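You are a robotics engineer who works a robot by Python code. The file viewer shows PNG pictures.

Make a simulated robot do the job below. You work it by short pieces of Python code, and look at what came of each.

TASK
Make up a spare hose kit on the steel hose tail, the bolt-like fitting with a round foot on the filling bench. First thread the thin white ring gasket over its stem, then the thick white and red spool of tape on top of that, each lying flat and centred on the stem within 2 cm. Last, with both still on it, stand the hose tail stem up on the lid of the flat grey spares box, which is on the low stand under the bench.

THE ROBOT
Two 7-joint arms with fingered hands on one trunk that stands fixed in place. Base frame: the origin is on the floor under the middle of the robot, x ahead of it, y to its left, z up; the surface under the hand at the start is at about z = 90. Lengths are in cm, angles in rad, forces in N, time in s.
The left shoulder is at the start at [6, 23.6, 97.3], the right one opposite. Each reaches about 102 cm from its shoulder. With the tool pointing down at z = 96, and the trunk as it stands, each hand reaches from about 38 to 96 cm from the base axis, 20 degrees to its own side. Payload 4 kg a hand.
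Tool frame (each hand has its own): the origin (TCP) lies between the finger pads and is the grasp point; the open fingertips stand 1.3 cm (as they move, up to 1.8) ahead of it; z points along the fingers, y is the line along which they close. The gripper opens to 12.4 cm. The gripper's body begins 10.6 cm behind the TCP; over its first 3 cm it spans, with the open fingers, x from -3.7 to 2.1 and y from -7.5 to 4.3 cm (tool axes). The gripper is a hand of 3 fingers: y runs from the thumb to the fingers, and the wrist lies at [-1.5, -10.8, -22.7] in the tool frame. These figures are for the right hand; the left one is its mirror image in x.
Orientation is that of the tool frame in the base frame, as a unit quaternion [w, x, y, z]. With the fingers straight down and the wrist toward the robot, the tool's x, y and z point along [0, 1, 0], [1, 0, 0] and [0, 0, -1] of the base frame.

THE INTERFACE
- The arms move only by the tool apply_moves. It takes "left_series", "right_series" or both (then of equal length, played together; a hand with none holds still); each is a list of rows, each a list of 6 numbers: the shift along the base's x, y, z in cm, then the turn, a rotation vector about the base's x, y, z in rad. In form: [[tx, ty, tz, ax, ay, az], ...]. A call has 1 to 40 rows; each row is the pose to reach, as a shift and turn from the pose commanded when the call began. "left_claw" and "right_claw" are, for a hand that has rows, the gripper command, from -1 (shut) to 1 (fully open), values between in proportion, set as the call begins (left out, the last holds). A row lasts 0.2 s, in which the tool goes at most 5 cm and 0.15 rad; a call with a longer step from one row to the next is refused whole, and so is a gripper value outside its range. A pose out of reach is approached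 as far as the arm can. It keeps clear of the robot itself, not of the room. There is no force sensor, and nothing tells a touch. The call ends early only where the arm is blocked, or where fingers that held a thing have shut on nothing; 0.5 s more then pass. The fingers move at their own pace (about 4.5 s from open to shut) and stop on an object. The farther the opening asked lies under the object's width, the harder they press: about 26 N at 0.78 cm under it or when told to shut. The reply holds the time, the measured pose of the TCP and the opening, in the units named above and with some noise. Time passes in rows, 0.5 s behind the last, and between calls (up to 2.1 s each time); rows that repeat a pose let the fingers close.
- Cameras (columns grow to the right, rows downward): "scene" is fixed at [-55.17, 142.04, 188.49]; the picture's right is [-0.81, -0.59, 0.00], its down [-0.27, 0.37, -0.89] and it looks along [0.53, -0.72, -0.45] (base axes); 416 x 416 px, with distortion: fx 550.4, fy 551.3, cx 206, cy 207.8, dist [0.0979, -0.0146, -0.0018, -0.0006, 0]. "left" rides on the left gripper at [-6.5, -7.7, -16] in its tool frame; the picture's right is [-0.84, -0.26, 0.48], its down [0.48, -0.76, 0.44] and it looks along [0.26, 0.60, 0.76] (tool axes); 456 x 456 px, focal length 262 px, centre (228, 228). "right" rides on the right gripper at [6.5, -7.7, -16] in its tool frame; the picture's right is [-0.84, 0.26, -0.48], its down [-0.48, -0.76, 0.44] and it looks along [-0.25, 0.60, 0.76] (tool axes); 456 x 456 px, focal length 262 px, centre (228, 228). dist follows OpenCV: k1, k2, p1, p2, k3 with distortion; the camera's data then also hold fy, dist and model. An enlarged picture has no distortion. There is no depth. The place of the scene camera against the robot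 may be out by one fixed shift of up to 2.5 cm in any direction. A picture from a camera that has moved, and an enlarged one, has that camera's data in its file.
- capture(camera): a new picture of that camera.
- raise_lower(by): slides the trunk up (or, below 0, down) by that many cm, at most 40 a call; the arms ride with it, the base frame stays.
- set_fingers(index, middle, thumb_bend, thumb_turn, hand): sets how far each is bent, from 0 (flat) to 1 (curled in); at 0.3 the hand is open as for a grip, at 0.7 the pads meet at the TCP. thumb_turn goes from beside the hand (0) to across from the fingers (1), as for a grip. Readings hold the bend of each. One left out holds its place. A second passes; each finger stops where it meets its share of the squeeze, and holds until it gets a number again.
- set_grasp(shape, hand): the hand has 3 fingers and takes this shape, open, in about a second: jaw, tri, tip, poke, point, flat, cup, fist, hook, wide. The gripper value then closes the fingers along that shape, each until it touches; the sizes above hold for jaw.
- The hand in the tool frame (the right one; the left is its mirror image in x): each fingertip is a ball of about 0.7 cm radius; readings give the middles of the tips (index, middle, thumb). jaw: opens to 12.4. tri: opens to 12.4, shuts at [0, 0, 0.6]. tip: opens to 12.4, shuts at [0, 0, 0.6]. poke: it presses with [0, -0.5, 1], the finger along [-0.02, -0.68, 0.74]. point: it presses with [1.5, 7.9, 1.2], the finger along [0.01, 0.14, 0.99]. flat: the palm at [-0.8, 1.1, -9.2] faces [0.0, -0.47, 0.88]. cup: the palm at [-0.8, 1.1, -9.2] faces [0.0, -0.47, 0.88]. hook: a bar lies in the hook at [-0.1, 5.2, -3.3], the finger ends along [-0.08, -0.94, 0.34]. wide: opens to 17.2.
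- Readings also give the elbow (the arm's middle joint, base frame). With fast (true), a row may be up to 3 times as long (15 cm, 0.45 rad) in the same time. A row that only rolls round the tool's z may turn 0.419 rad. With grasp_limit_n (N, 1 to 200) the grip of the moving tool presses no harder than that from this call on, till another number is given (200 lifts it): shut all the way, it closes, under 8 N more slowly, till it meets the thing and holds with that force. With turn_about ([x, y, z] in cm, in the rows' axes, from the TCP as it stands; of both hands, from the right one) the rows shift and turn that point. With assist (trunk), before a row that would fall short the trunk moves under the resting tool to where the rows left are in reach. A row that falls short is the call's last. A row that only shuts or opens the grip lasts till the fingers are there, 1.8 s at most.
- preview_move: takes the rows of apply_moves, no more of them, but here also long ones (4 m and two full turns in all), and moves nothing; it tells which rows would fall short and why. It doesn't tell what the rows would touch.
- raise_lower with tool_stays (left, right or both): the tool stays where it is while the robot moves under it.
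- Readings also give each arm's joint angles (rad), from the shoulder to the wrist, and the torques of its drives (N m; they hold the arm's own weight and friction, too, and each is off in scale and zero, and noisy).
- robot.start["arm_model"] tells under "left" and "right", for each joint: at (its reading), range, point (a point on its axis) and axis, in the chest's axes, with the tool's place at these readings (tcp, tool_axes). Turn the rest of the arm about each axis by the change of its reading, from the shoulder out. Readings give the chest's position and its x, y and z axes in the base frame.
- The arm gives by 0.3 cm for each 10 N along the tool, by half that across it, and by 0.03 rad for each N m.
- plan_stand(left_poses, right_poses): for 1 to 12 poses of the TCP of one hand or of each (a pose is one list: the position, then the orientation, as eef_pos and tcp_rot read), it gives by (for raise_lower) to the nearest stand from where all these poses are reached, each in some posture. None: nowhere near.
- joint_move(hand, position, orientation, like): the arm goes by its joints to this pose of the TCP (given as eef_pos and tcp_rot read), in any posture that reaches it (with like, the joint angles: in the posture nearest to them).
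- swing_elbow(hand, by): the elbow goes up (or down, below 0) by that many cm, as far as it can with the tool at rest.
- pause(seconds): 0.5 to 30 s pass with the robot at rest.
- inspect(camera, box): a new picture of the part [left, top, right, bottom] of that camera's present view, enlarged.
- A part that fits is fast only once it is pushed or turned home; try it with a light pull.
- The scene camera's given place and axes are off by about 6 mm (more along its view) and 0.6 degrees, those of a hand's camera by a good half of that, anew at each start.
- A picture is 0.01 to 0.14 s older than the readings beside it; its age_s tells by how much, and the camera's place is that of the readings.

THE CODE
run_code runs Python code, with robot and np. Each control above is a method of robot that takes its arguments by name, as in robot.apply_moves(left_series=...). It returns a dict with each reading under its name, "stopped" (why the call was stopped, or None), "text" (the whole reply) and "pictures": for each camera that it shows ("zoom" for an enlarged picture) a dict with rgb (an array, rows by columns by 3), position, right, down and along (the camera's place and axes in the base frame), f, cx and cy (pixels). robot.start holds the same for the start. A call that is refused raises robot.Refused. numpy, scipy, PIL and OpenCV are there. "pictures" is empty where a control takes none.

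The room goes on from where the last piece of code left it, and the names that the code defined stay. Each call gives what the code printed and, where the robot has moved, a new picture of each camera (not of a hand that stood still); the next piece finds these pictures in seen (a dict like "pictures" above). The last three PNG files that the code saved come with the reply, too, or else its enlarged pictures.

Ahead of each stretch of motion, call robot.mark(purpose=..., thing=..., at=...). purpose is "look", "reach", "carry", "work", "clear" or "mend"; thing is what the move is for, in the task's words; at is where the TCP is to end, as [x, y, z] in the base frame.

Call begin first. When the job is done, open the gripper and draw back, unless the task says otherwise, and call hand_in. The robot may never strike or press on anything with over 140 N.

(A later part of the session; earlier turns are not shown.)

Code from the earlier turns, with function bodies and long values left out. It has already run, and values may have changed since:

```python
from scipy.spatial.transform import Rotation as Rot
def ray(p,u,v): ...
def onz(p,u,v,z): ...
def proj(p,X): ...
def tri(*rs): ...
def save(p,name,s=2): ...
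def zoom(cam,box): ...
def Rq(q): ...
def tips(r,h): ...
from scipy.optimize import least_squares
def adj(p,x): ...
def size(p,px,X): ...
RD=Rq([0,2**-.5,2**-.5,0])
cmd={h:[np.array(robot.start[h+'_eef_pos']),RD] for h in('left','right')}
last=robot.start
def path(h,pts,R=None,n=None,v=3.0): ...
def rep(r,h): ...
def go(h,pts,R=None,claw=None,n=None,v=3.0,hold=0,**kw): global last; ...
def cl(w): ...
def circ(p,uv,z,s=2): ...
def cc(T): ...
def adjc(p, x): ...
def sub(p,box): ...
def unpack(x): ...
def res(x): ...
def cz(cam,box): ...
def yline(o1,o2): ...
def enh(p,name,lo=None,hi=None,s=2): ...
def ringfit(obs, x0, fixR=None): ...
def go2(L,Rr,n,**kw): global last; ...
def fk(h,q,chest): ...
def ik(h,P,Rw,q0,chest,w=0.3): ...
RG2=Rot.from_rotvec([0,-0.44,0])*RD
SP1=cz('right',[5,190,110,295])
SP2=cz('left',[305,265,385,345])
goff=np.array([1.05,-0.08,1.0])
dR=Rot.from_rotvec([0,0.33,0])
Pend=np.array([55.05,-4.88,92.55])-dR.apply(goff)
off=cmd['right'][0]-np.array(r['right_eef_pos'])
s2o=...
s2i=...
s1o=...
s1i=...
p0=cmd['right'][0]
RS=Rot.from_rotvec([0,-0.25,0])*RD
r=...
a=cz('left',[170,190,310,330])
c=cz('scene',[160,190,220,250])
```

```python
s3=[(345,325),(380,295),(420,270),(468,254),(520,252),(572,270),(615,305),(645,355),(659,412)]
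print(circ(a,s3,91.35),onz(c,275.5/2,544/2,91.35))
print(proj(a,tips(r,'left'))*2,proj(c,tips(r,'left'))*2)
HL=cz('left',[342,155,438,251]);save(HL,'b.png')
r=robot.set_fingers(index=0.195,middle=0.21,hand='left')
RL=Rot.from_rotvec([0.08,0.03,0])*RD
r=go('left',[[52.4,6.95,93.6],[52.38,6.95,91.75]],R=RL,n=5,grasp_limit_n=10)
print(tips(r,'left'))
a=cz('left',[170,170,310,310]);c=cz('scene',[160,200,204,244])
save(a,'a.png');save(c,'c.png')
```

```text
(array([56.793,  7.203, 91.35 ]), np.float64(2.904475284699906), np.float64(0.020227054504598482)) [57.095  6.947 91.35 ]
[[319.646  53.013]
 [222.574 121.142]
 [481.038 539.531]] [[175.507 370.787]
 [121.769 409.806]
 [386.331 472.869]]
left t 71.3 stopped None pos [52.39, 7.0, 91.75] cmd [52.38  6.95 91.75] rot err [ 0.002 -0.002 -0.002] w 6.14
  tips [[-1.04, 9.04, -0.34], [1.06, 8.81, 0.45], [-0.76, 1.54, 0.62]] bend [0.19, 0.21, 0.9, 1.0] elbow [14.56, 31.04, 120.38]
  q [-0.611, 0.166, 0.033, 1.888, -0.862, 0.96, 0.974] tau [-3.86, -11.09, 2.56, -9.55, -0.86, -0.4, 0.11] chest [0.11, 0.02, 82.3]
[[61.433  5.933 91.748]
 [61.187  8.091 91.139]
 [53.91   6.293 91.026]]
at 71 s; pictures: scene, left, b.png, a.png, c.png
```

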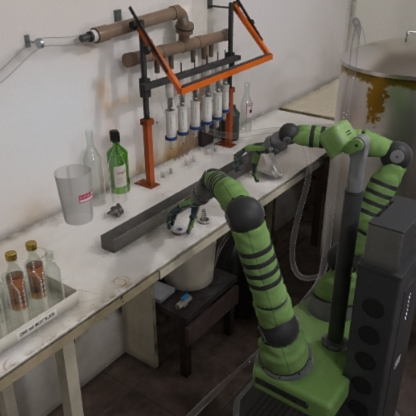

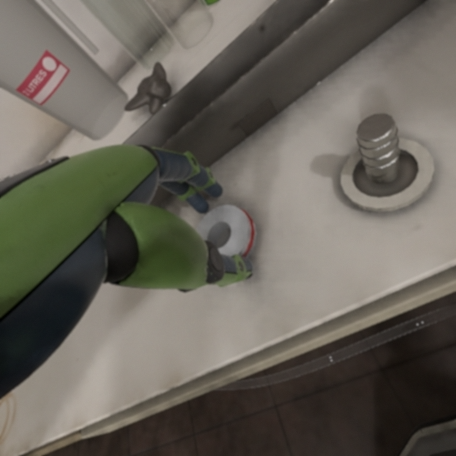

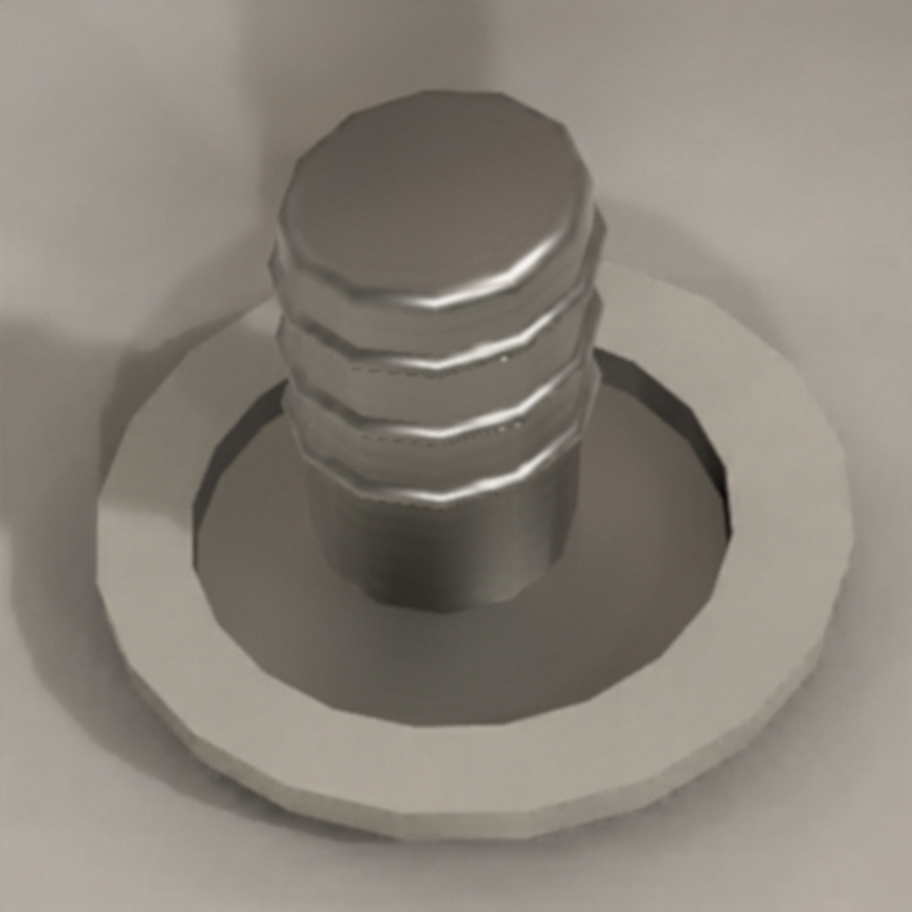

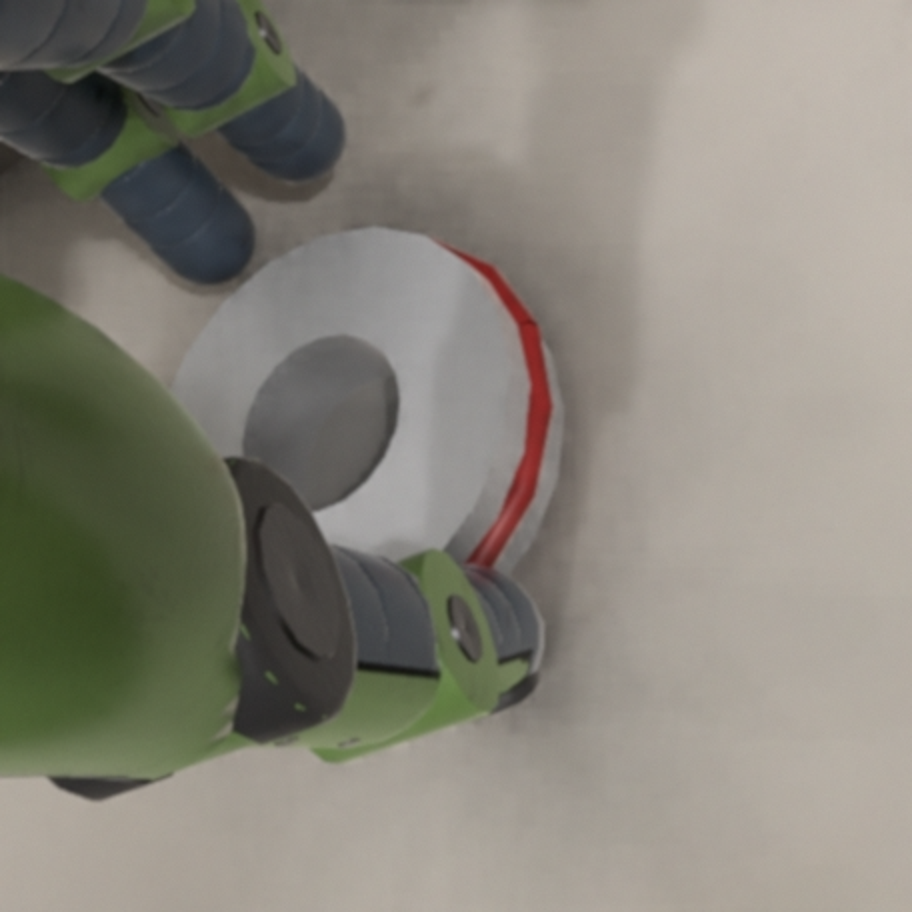

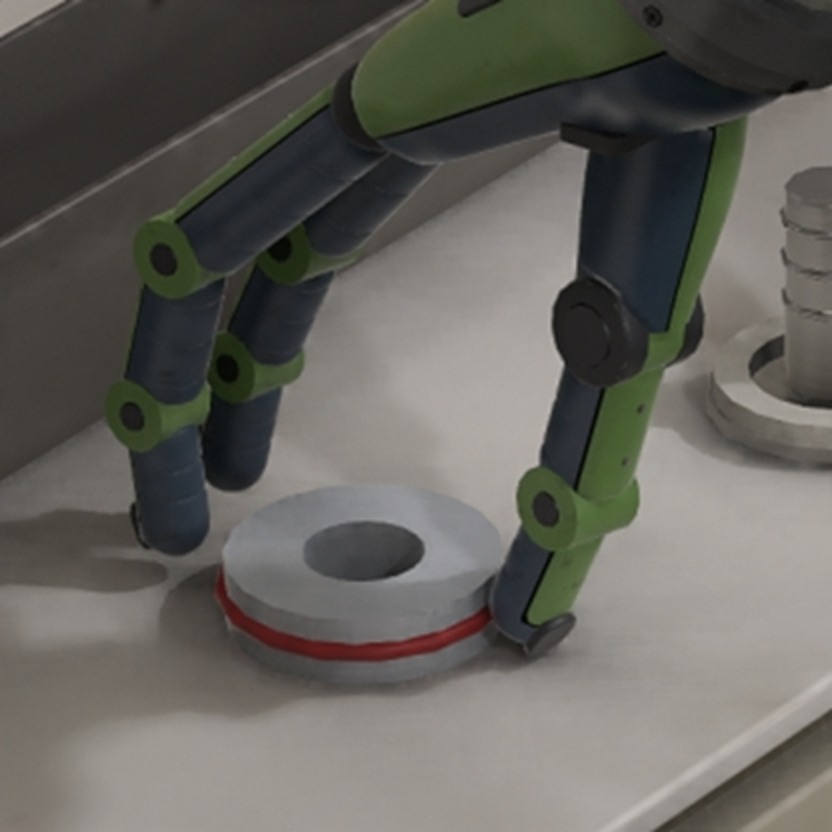

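```python
RL=Rot.from_rotvec([0.09,0.06,0])*RD
r=go('left',[[52.38,6.95,91.8]],R=RL,n=2)
print(tips(r,'left'))
r=robot.set_fingers(index=0.38,middle=0.38,hand='left');rep(r,'left')
print(tips(r,'left'))
a=cz('left',[170,170,310,310]);c=cz('scene',[160,200,204,244])
save(a,'a.png');save(c,'c.png')
```

```text
left t 72.0 stopped None pos [52.44, 6.88, 91.73] cmd [52.38  6.95 91.8 ] rot err [ 0.001 -0.001 -0.   ] w 5.81
  tips [[-1.04, 9.04, -0.34], [1.06, 8.81, 0.45], [-0.91, 1.86, 0.54]] bend [0.19, 0.21, 0.88, 0.99] elbow [15.14, 30.72, 120.59]
  q [-0.607, 0.183, 0.035, 1.862, -0.836, 0.99, 0.942] tau [-3.64, -11.58, 3.08, -9.89, -0.68, -0.29, 0.11] chest [0.12, 0.02, 82.3]
[[61.481  5.838 91.438]
 [61.211  8.    90.856]
 [54.262  6.028 91.001]]
left t 73.3 stopped None pos [52.37, 6.85, 91.92] cmd [52.38  6.95 91.8 ] rot err [ 0.001 -0.003 -0.   ] w 4.88
  tips [[-0.83, 7.1, 0.55], [0.88, 7.4, 0.68], [-0.78, 0.74, 0.65]] bend [0.29, 0.28, 0.8, 0.99] elbow [15.14, 30.72, 120.59]
  q [-0.609, 0.182, 0.035, 1.861, -0.838, 0.99, 0.944] tau [-3.96, -11.44, 2.25, -7.81, -0.44, -0.07, 0.06] chest [0.11, 0.02, 82.31]
[[59.425  6.091 90.897]
 [59.722  7.807 90.905]
 [53.07   6.134 91.161]]
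at 73 s; pictures: scene, left, a.png, c.png
```

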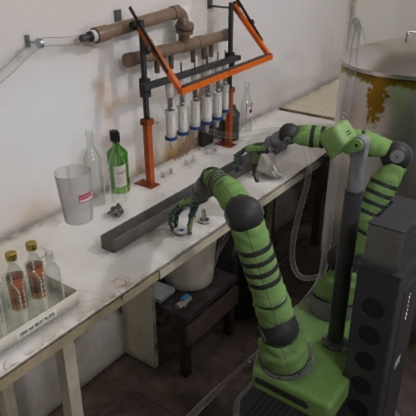

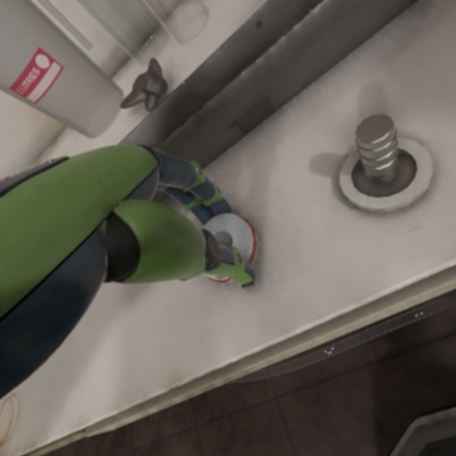

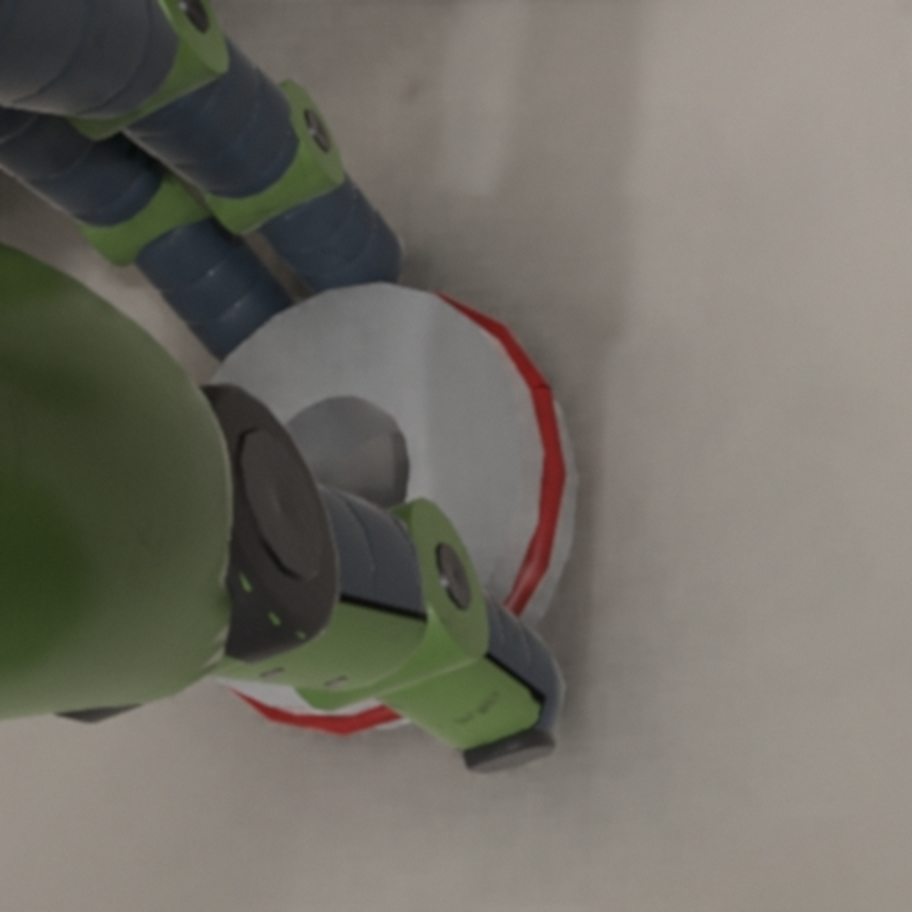

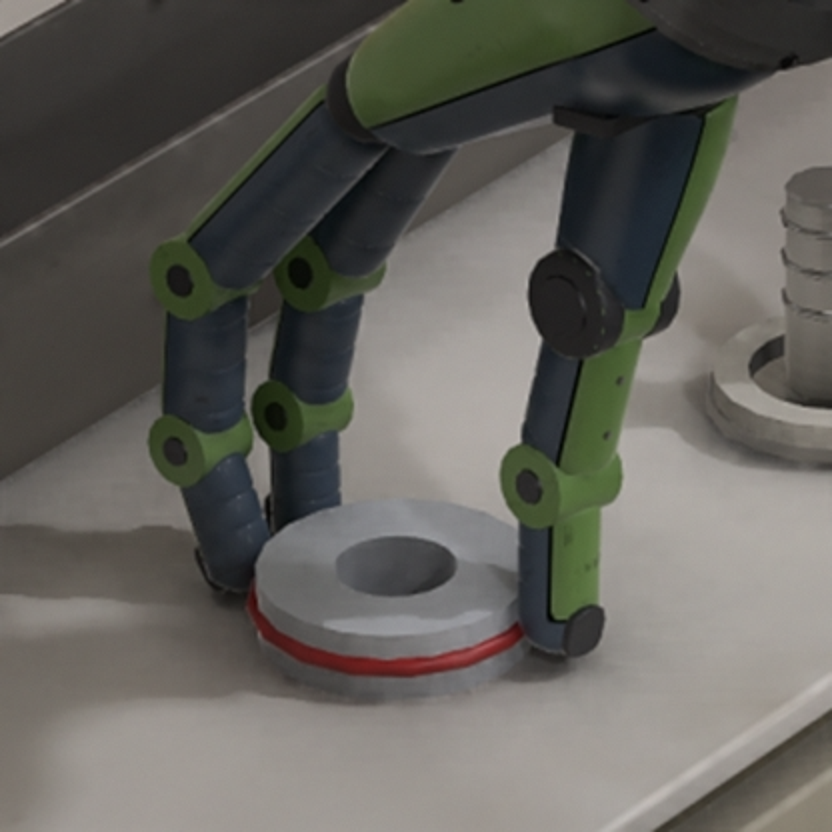

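```python
spc=onz(c,396/2,566/2,91.35);print(spc,cc(tips(r,'left')))
soff=spc-np.array(r['left_eef_pos']);print(soff)
a_before=a
tgt=np.array([54.95,-4.85,0])-soff
robot.mark(purpose='carry',thing='thick white and red spool of tape',at=[tgt[0],tgt[1],92.9])
r=go('left',[[52.35,6.6,94],[51.6,2.0,97.6],[tgt[0]+0.1,tgt[1]+2,97.95],[tgt[0],tgt[1],97.65]],n=11)
print(tips(r,'left'))
a=cz('left',[170,170,310,310]);c=cz('scene',[182,186,226,230])
save(a,'a.png');save(c,'c.png')
```

```text
[56.452  7.136 91.35 ] (array([56.257,  7.522]), np.float64(3.4764433781101265))
[ 4.082  0.286 -0.57 ]
left t 75.9 stopped None pos [50.77, -5.22, 97.61] cmd [50.868 -5.136 97.65 ] rot err [ 0.002 -0.002 -0.002] w 4.56
  tips [[-0.92, 6.46, 0.53], [0.88, 6.82, 0.77], [-0.68, 0.38, 0.67]] bend [0.32, 0.3, 0.74, 0.99] elbow [18.3, 23.74, 120.23]
  q [-0.768, 0.365, 0.119, 1.573, -0.812, 1.23, 1.03] tau [-4.99, -14.72, 2.5, -9.86, -0.86, -0.35, 0.08] chest [0.11, -0.01, 82.3]
[[57.185 -6.079 96.625]
 [57.538 -4.265 96.53 ]
 [51.108 -5.835 96.86 ]]
at 76 s; pictures: scene, left, a.png, c.png
```

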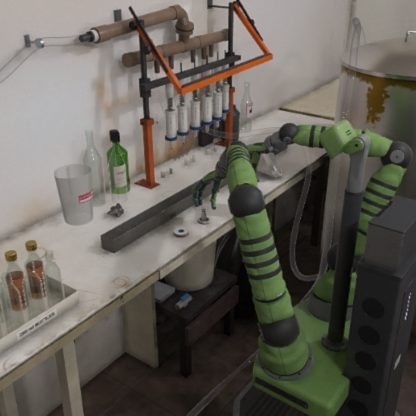

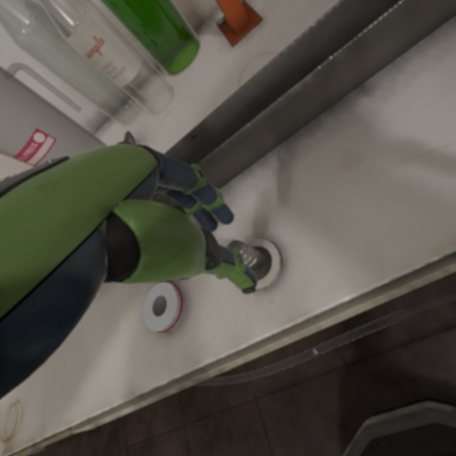

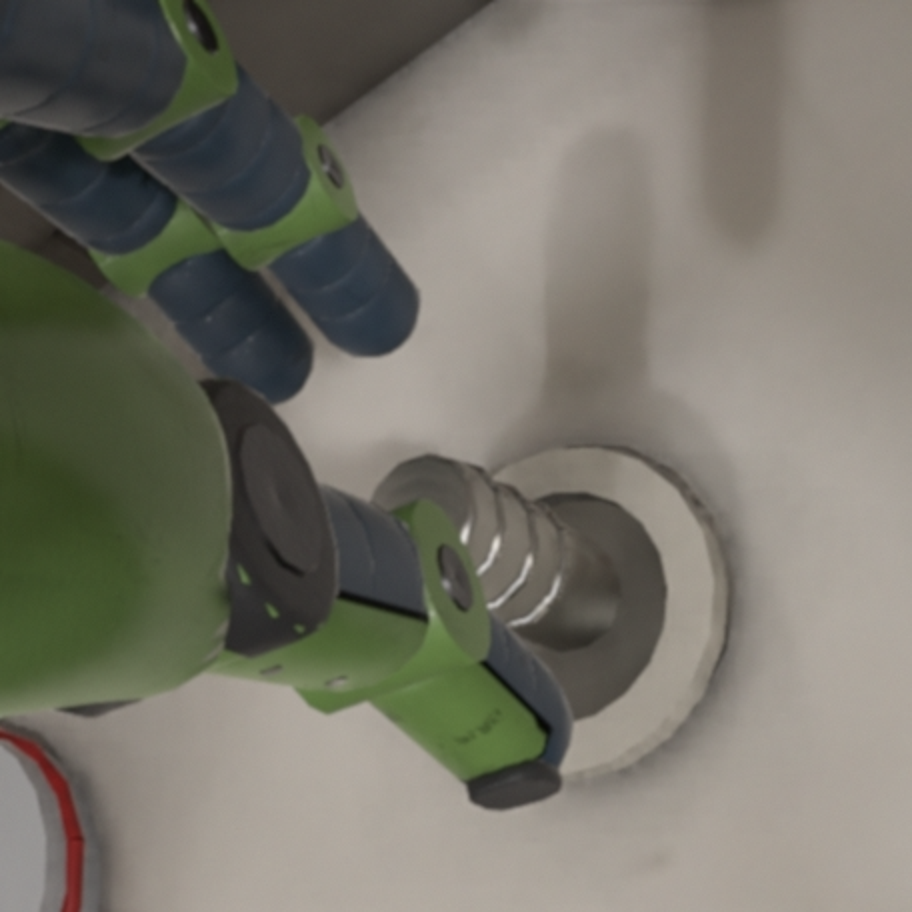

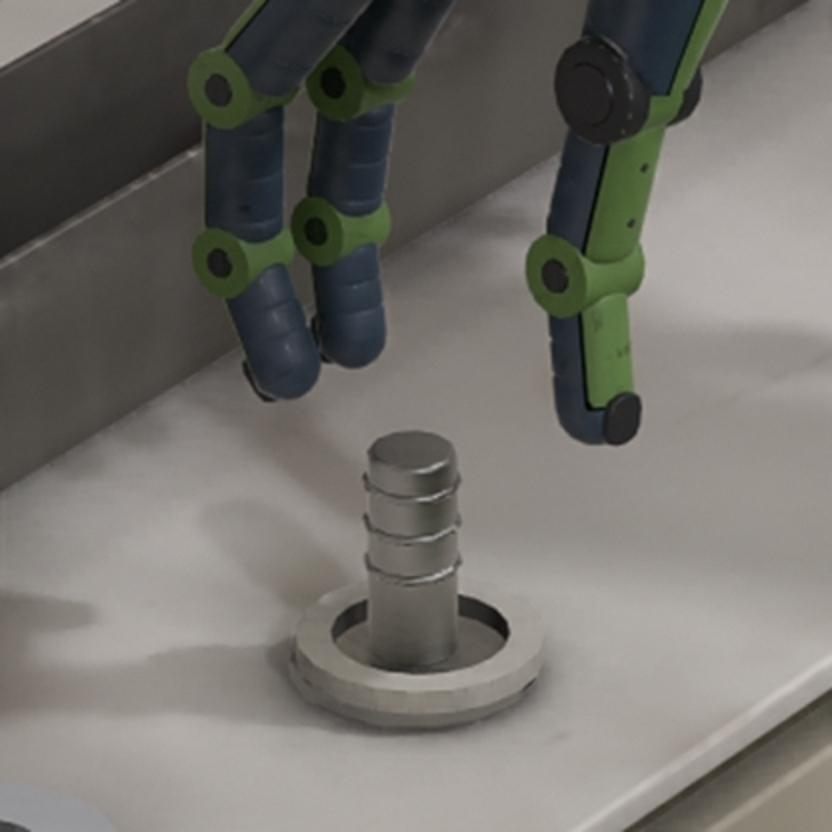

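```python
a=cz('left',[125,270,201,346]);c=cz('scene',[160,210,204,254])
save(a,'a.png');save(c,'c.png')
```

```text
at 76 s; pictures: a.png, c.png
```

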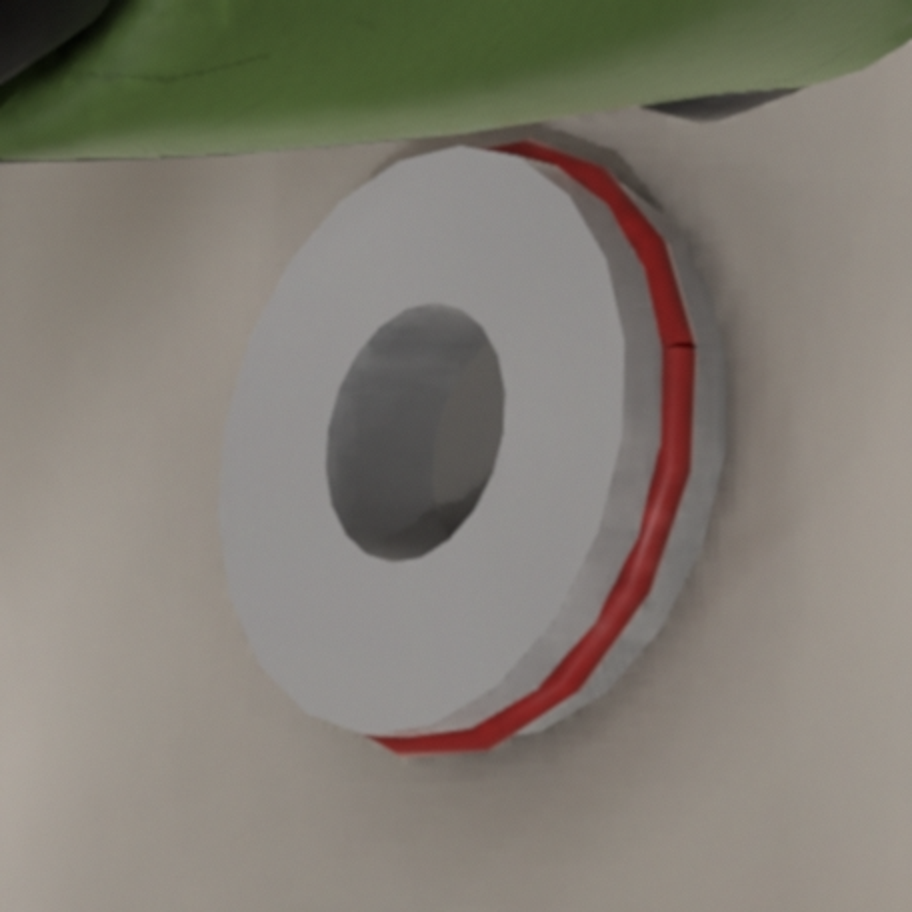

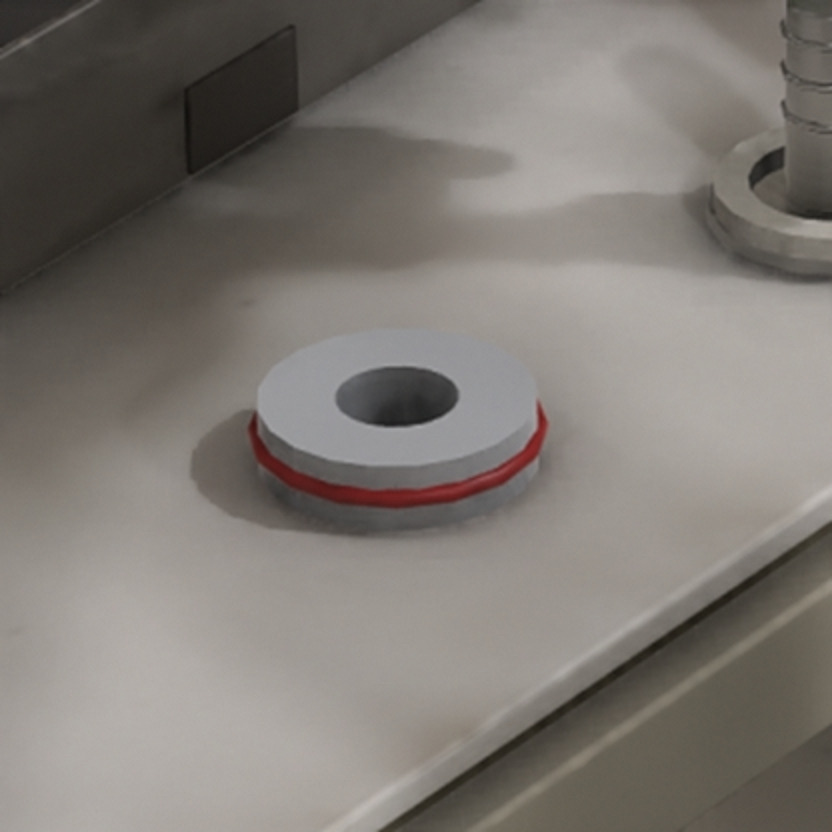

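```python
spc=onz(c,397.5/2,396/2,91.35);print(spc,onz(a,416/2,432/2,91.35),tri(ray(c,397.5/2,396/2),ray(a,416/2,432/2)))
LA=(zoom('left',[125,270,201,346]),(416,432),zoom('scene',[160,210,204,254]),(397.5,396))
robot.mark(purpose='mend',thing='thick white and red spool of tape',at=[spc[0]-0.6,spc[1],91.55])
RL=Rot.from_rotvec([0.0,0.025,0])*RD
r=go('left',[[52,0,97.3],[spc[0]-0.7,spc[1]-0.5,95],[spc[0]-0.5,spc[1],93.4]],R=RL,n=12,claw=cl(7.3),grasp_limit_n=10)
print(tips(r,'left'))
c=cz('scene',[160,200,210,250]);save(c,'c.png')
```

```text
[55.993  7.665 91.35 ] [56.048  7.718 91.35 ] (array([56.008,  7.678, 91.371]), [0.026495366858743697, 0.026495366858712913])
left t 78.9 stopped None pos [55.51, 7.72, 93.32] cmd [55.493  7.665 93.4  ] rot err [-0.001  0.005  0.   ] w 7.26
  tips [[-0.76, 4.41, 0.53], [0.91, 4.4, 0.46], [0.03, -4.43, 0.61]] bend [0.46, 0.46, 0.47, 0.99] elbow [15.39, 31.17, 120.43]
  q [-0.545, 0.182, 0.026, 1.803, -0.771, 0.908, 0.867] tau [-3.97, -12.15, 3.23, -9.88, -0.51, -0.4, 0.06] chest [0.11, 0.03, 82.3]
[[59.902  6.959 92.66 ]
 [59.894  8.629 92.728]
 [51.064  7.749 92.842]]
at 79 s; pictures: scene, left, c.png
```

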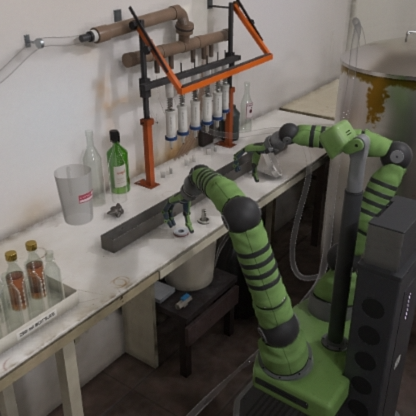

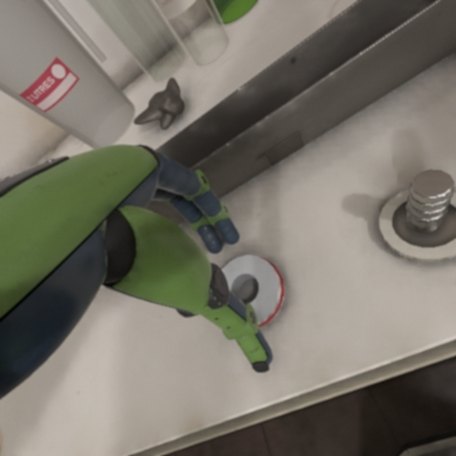

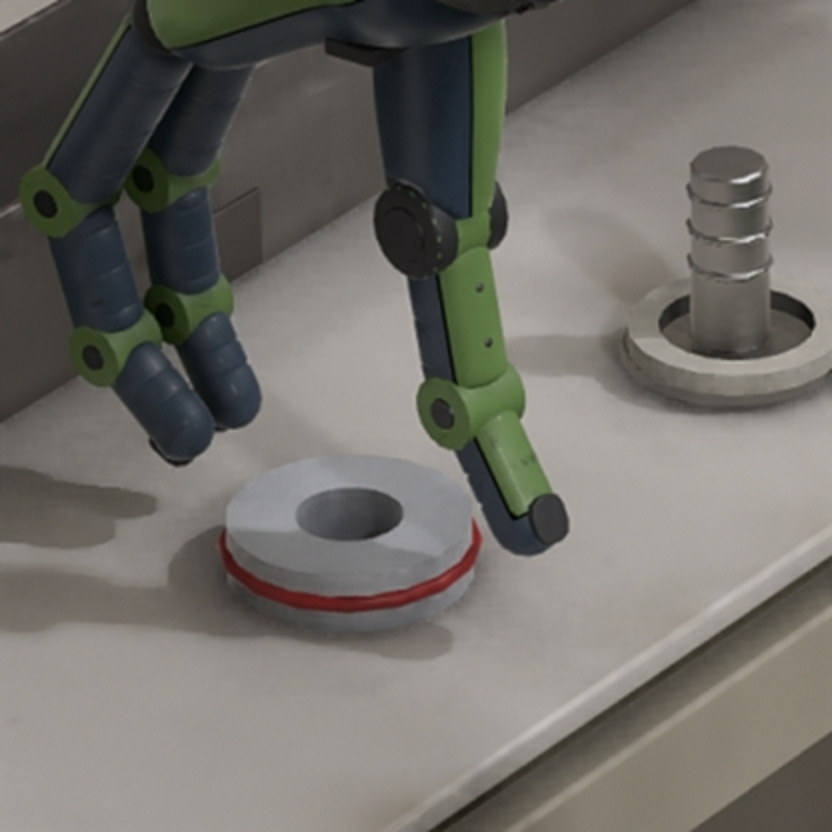

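```python
def play(h,Ps,Rs,**kw):
    global last
    p0,R0=cmd[h]
    rows=[list(np.array(P)-p0)+list((R*R0.inv()).as_rotvec()) for P,R in zip(Ps,Rs)]
    last=robot.apply_moves(**{h+'_series':rows},**kw);cmd[h]=[np.array(Ps[-1]),Rs[-1]];rep(last,h)
    if last['stopped']:print(last['text'])
    return last
ft=np.array([0.07,4.4,0.5])
F0=cmd['left'][0]+RL.apply(ft)
seq=[(59.88,92.5,.025),(59.85,91.9,.025),(59.7,91.3,.025),(59.3,91.08,.025),(58.6,91.05,.025),(57.7,91.05,.025),(56.7,91.05,.025),(55.8,91.05,.015),(55.1,91.06,-.03),(54.6,91.08,-.1),(54.35,91.1,-.155),(54.3,91.1,-.17)]
Rs=[Rot.from_rotvec([0,p,0])*RD for _,_,p in seq]
Ps=[np.array([x,7.68,z])-R.apply(ft) for (x,z,_),R in zip(seq,Rs)]
robot.mark(purpose='reach',thing='thick white and red spool of tape',at=Ps[-1].tolist())
r=play('left',Ps,Rs);print(tips(r,'left'))
r=go('left',[cmd['left'][0]],n=1,claw=cl(4.9),grasp_limit_n=8);print(tips(r,'left'))
a=cz('left',[180,220,320,360]);c=cz('scene',[170,210,220,260])
save(a,'a.png');save(c,'c.png')
```

```text
left t 81.8 stopped None pos [49.66, 7.67, 90.68] cmd [49.879  7.61  90.848] rot err [ 0.002 -0.001 -0.004] w 7.26
  tips [[-0.76, 4.41, 0.53], [0.91, 4.4, 0.46], [0.03, -4.43, 0.61]] bend [0.46, 0.46, 0.47, 0.99] elbow [9.55, 34.72, 120.64]
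  q [-0.621, 0.014, 0.056, 2.147, -1.133, 0.785, 1.292] tau [-2.98, -7.78, 2.81, -9.07, -0.85, -0.19, 0.12] chest [0.09, 0.03, 82.3]
[[54.093  6.891 90.908]
 [54.078  8.561 90.979]
 [45.399  7.72  89.324]]
left t 82.8 stopped None pos [49.66, 7.68, 90.7] cmd [49.879  7.61  90.848] rot err [ 0.002 -0.001 -0.004] w 6.02
  tips [[-0.82, 3.76, 0.45], [0.96, 3.78, 0.49], [-0.04, -3.72, 0.7]] bend [0.5, 0.5, 0.51, 1.0] elbow [9.55, 34.54, 120.4]
  q [-0.621, 0.014, 0.056, 2.145, -1.133, 0.785, 1.29] tau [-2.82, -8.09, 2.61, -9.04, -0.74, -0.1, 0.1] chest [0.09, 0.03, 82.31]
[[53.438  6.844 90.896]
 [53.472  8.624 90.863]
 [46.114  7.657 89.376]]
at 83 s; pictures: scene, left, a.png, c.png
```

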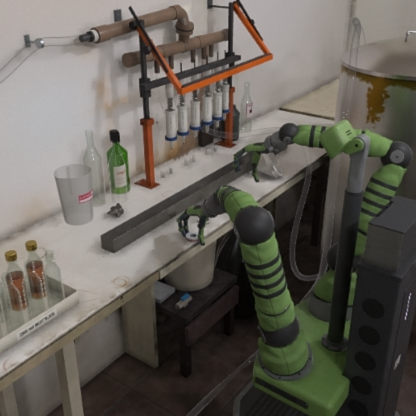

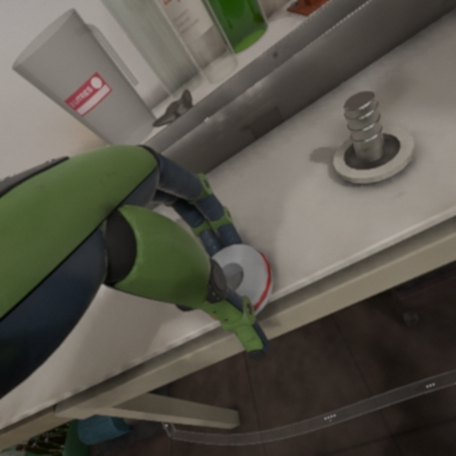

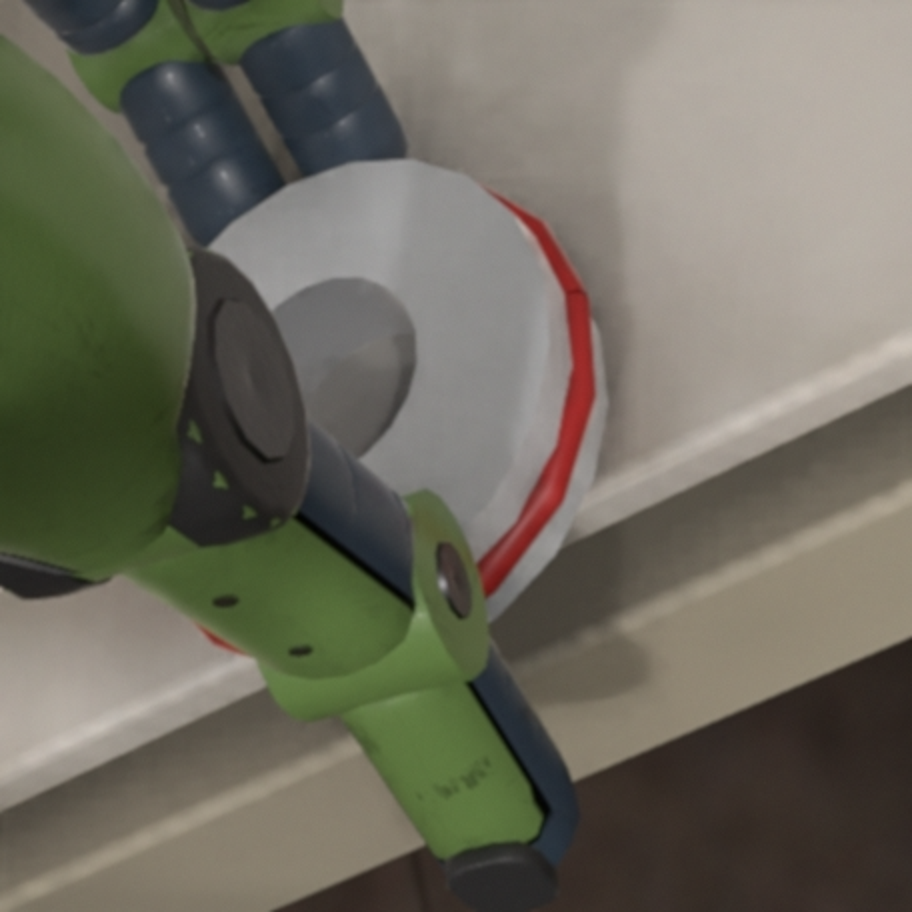

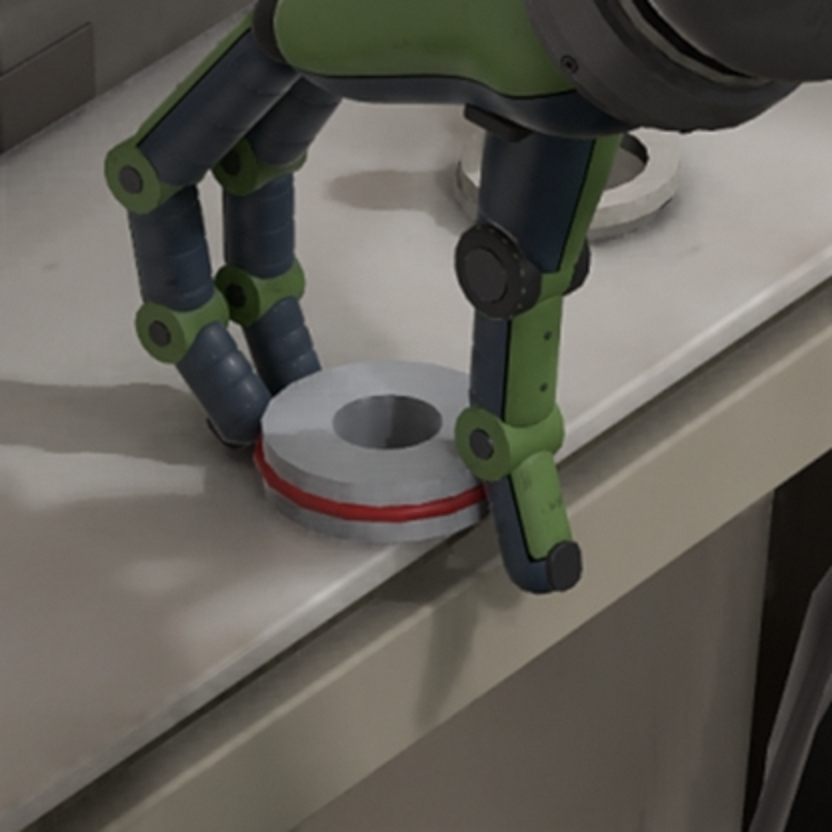

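```python
spc=onz(c,387.5/2,422/2,91.37);soff=spc-np.array(r['left_eef_pos']);print(spc,soff)
Rgrip=Rq(r['left_tcp_rot']);s_tool=Rgrip.inv().apply(soff)
a_grip=a
def redc(p):
    g=p['rgb'].astype(float);m=(g[...,0]>1.8*g[...,1])&(g[...,0]>70);v,u=np.nonzero(m);return np.array([u.mean(),v.mean(),len(u)])
tgt=np.array([54.95,-4.85,0])-soff
robot.mark(purpose='carry',thing='thick white and red spool of tape',at=[tgt[0],tgt[1],92.15])
p0=cmd['left'][0]
r=go('left',[p0+[0.1,0,1.8]],n=3)
a=cz('left',[180,220,320,360]);print(redc(a_grip),redc(a))
if np.linalg.norm(redc(a_grip)[:2]-redc(a)[:2])<8:
    r=go('left',[[50.6,6.8,94.3],[53.3,1.5,96.6],[tgt[0]-0.1,tgt[1]+2,96.8],[tgt[0]+0.1,tgt[1],96.5]],n=10)
    a=cz('left',[180,220,320,360]);print(redc(a))
c=cz('scene',[182,186,226,230])
save(a,'a.png');save(c,'c.png')
```

```text
[50.392  7.647 91.37 ] [ 0.732 -0.033  0.67 ]
left t 83.9 stopped None pos [49.91, 7.49, 92.67] cmd [49.979  7.61  92.648] rot err [ 0.003  0.    -0.004] w 5.81
  tips [[-0.82, 3.76, 0.45], [0.9, 3.71, 0.49], [-0.05, -3.58, 0.68]] bend [0.51, 0.5, 0.52, 1.0] elbow [9.07, 34.61, 120.3]
  q [-0.627, 0.007, 0.063, 2.103, -1.086, 0.817, 1.232] tau [-2.08, -8.36, 2.74, -9.73, -0.7, -0.2, 0.01] chest [0.09, 0.03, 82.3]
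[ 274.2    210.534 2290.   ] [ 262.559  219.43  2428.   ]
at 84 s; pictures: scene, left, a.png, c.png
```

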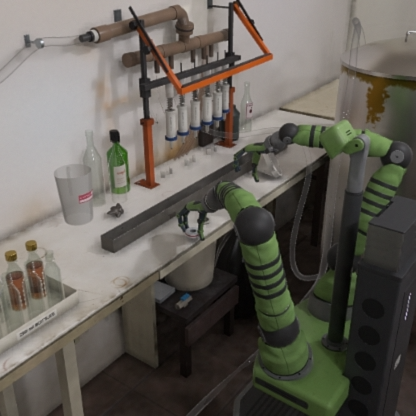

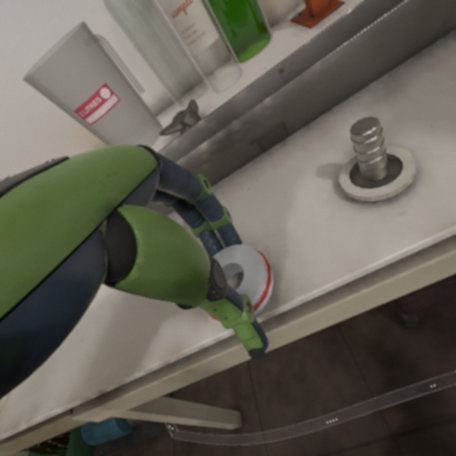

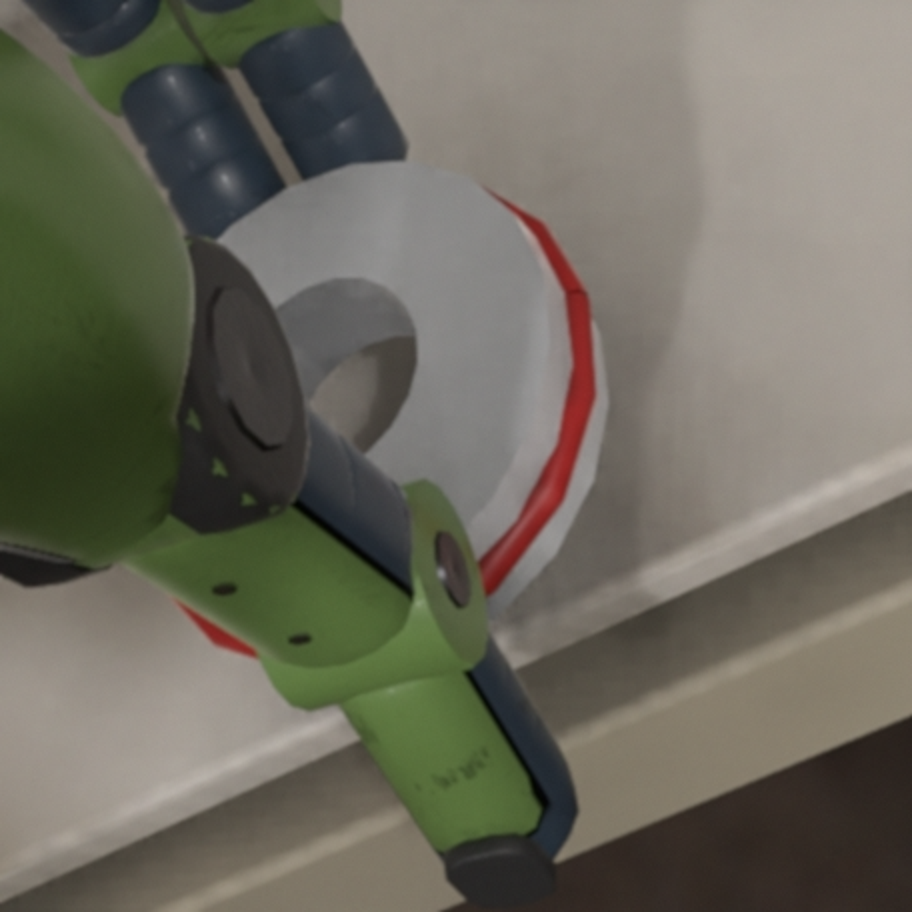

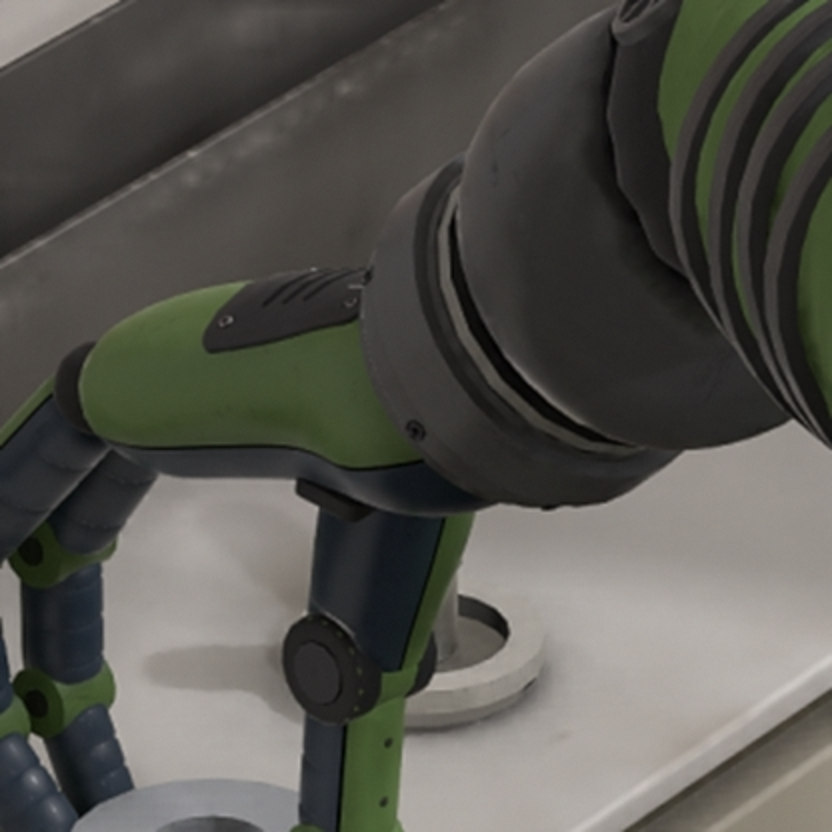

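```python
r=go('left',[[50.6,6.8,94.3],[53.3,1.5,96.6],[tgt[0]-0.1,tgt[1]+2,96.8],[tgt[0]+0.05,tgt[1]+0.05,96.35]],n=10)
print(tips(r,'left'))
a=cz('left',[180,220,320,360]);c=cz('scene',[182,186,226,230])
save(a,'a.png');save(c,'c.png')
```

```text
left t 86.7 stopped None pos [54.11, -4.89, 96.15] cmd [54.268 -4.767 96.35 ] rot err [-0.001 -0.001 -0.002] w 5.81
  tips [[-0.82, 3.76, 0.45], [0.9, 3.71, 0.49], [-0.05, -3.58, 0.68]] bend [0.51, 0.5, 0.52, 1.0] elbow [16.85, 26.36, 120.69]
  q [-0.726, 0.291, 0.129, 1.763, -1.061, 0.979, 1.272] tau [-3.86, -14.21, 2.46, -9.7, -0.89, -0.26, 0.06] chest [0.11, -0.0, 82.3]
[[57.89  -5.716 96.349]
 [57.851 -3.996 96.299]
 [50.698 -4.936 94.87 ]]
at 87 s; pictures: scene, left, a.png, c.png
```

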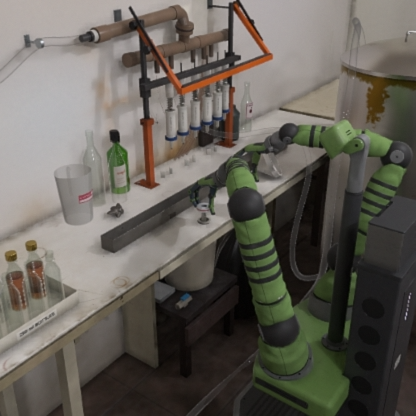

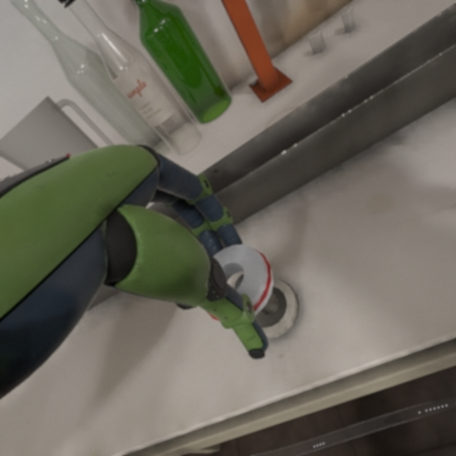

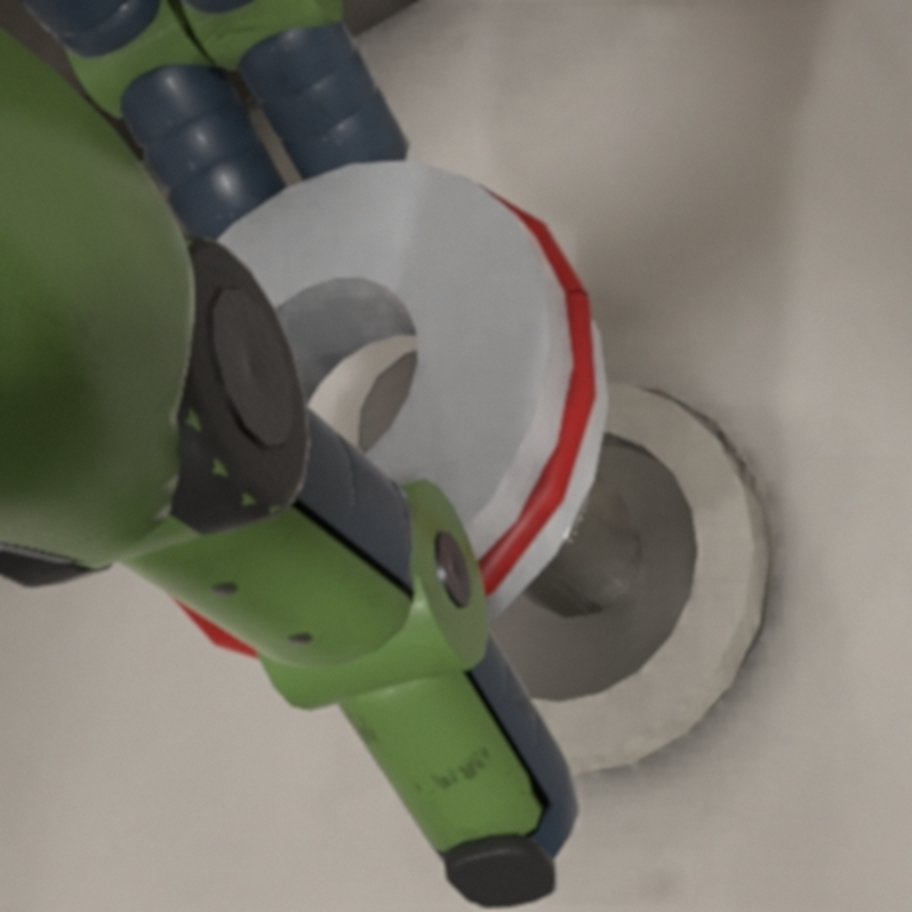

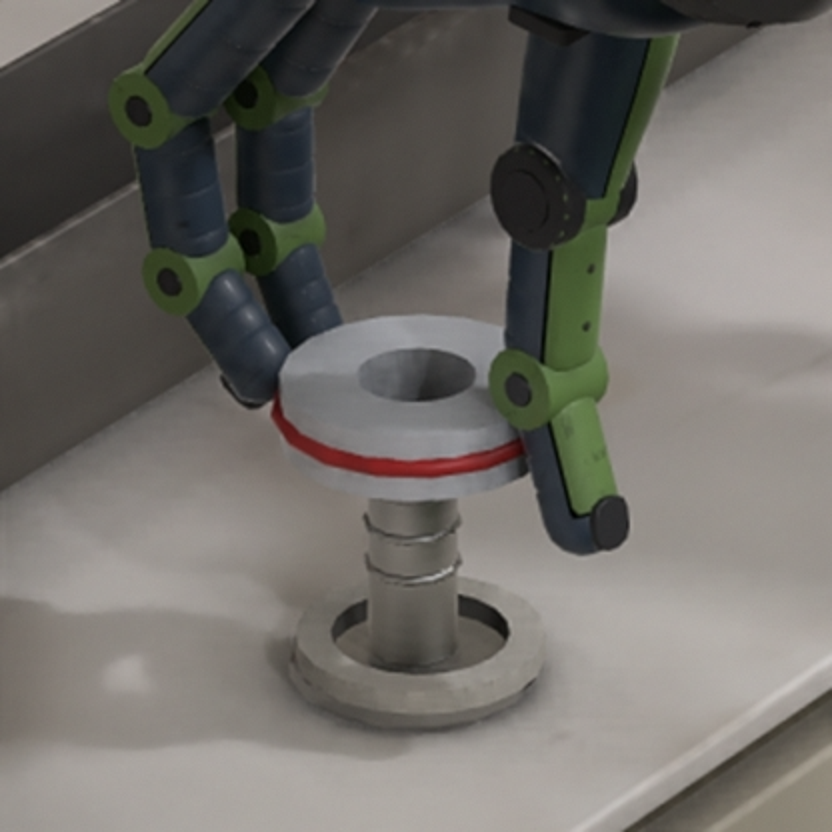

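```python
def circR(p,uv,z,R,x0):
    pts=np.array([onz(p,u/2,v/2,z) for u,v in uv])[:,:2]
    s=least_squares(lambda x:np.linalg.norm(pts-x,axis=1)-R,x0);return s.x,np.std(s.fun)
hi=[(280,305),(310,286),(345,277),(380,285),(405,305),(416,340),(414,380),(398,415),(362,452)]
ho=[(225,232),(290,183),(350,164),(412,161),(470,177),(515,213)]
hb=[(416,336),(385,339),(350,356),(322,382),(308,402)]
st=[(415,352),(395,360),(374,382),(361,415),(359,443)]
sb=[(622,495),(636,525),(641,550),(633,580),(610,605),(575,615),(545,604)]
print(circR(a,hi,96.82,1.19,[55,-5]),circR(a,hb,95.45,1.19,[55,-5]),circR(a,st,95.0,.88,[55,-5]),circR(a,sb,90.4,.89,[55,-5]))
print(onz(c,417/2,375/2,96.82),onz(c,412/2,452/2,95.03))
print(ringfit([(a,hi,1.19,0),(a,ho,2.73,0),(a,hb,1.19,1.37),(c,[(359,375),(417,348),(475,375),(417,402)],1.19,0),(c,[(280,377),(345,323),(420,315),(330,421),(415,434)],2.73,0)],[55,-5,96.8]))
```

```text
(array([54.683, -4.722]), np.float64(0.013232938289512051)) (array([54.635, -4.721]), np.float64(0.005249803679561655)) (array([54.915, -5.079]), np.float64(0.016783707820975737)) (array([55.143, -4.988]), np.float64(0.027051385062048506))
[54.708 -4.743 96.82 ] [54.893 -4.807 95.03 ]
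(array([54.66 , -4.737, 96.856,  0.014, -0.011]), np.float64(0.02921763443415701))
at 87 s; pictures: none, as the robot has not moved
```

```python
r=go('left',[cmd['left'][0]+[0.3,-0.25,-0.15]],n=2)
a=cz('left',[205,238,305,338]);c=cz('scene',[182,186,226,230])
enh(a,'a.png',30,170);save(c,'c.png')
```

```text
left t 87.7 stopped None pos [54.51, -4.99, 96.19] cmd [54.568 -5.017 96.2  ] rot err [-0.001 -0.001 -0.002] w 5.81
  tips [[-0.82, 3.76, 0.45], [0.9, 3.71, 0.49], [-0.05, -3.58, 0.68]] bend [0.51, 0.5, 0.52, 1.0] elbow [17.43, 26.11, 120.39]
  q [-0.724, 0.302, 0.127, 1.752, -1.063, 0.977, 1.271] tau [-4.1, -13.74, 2.41, -9.99, -0.91, -0.21, 0.08] chest [0.11, -0.0, 82.3]
at 88 s; pictures: scene, left, a.png, c.png
```

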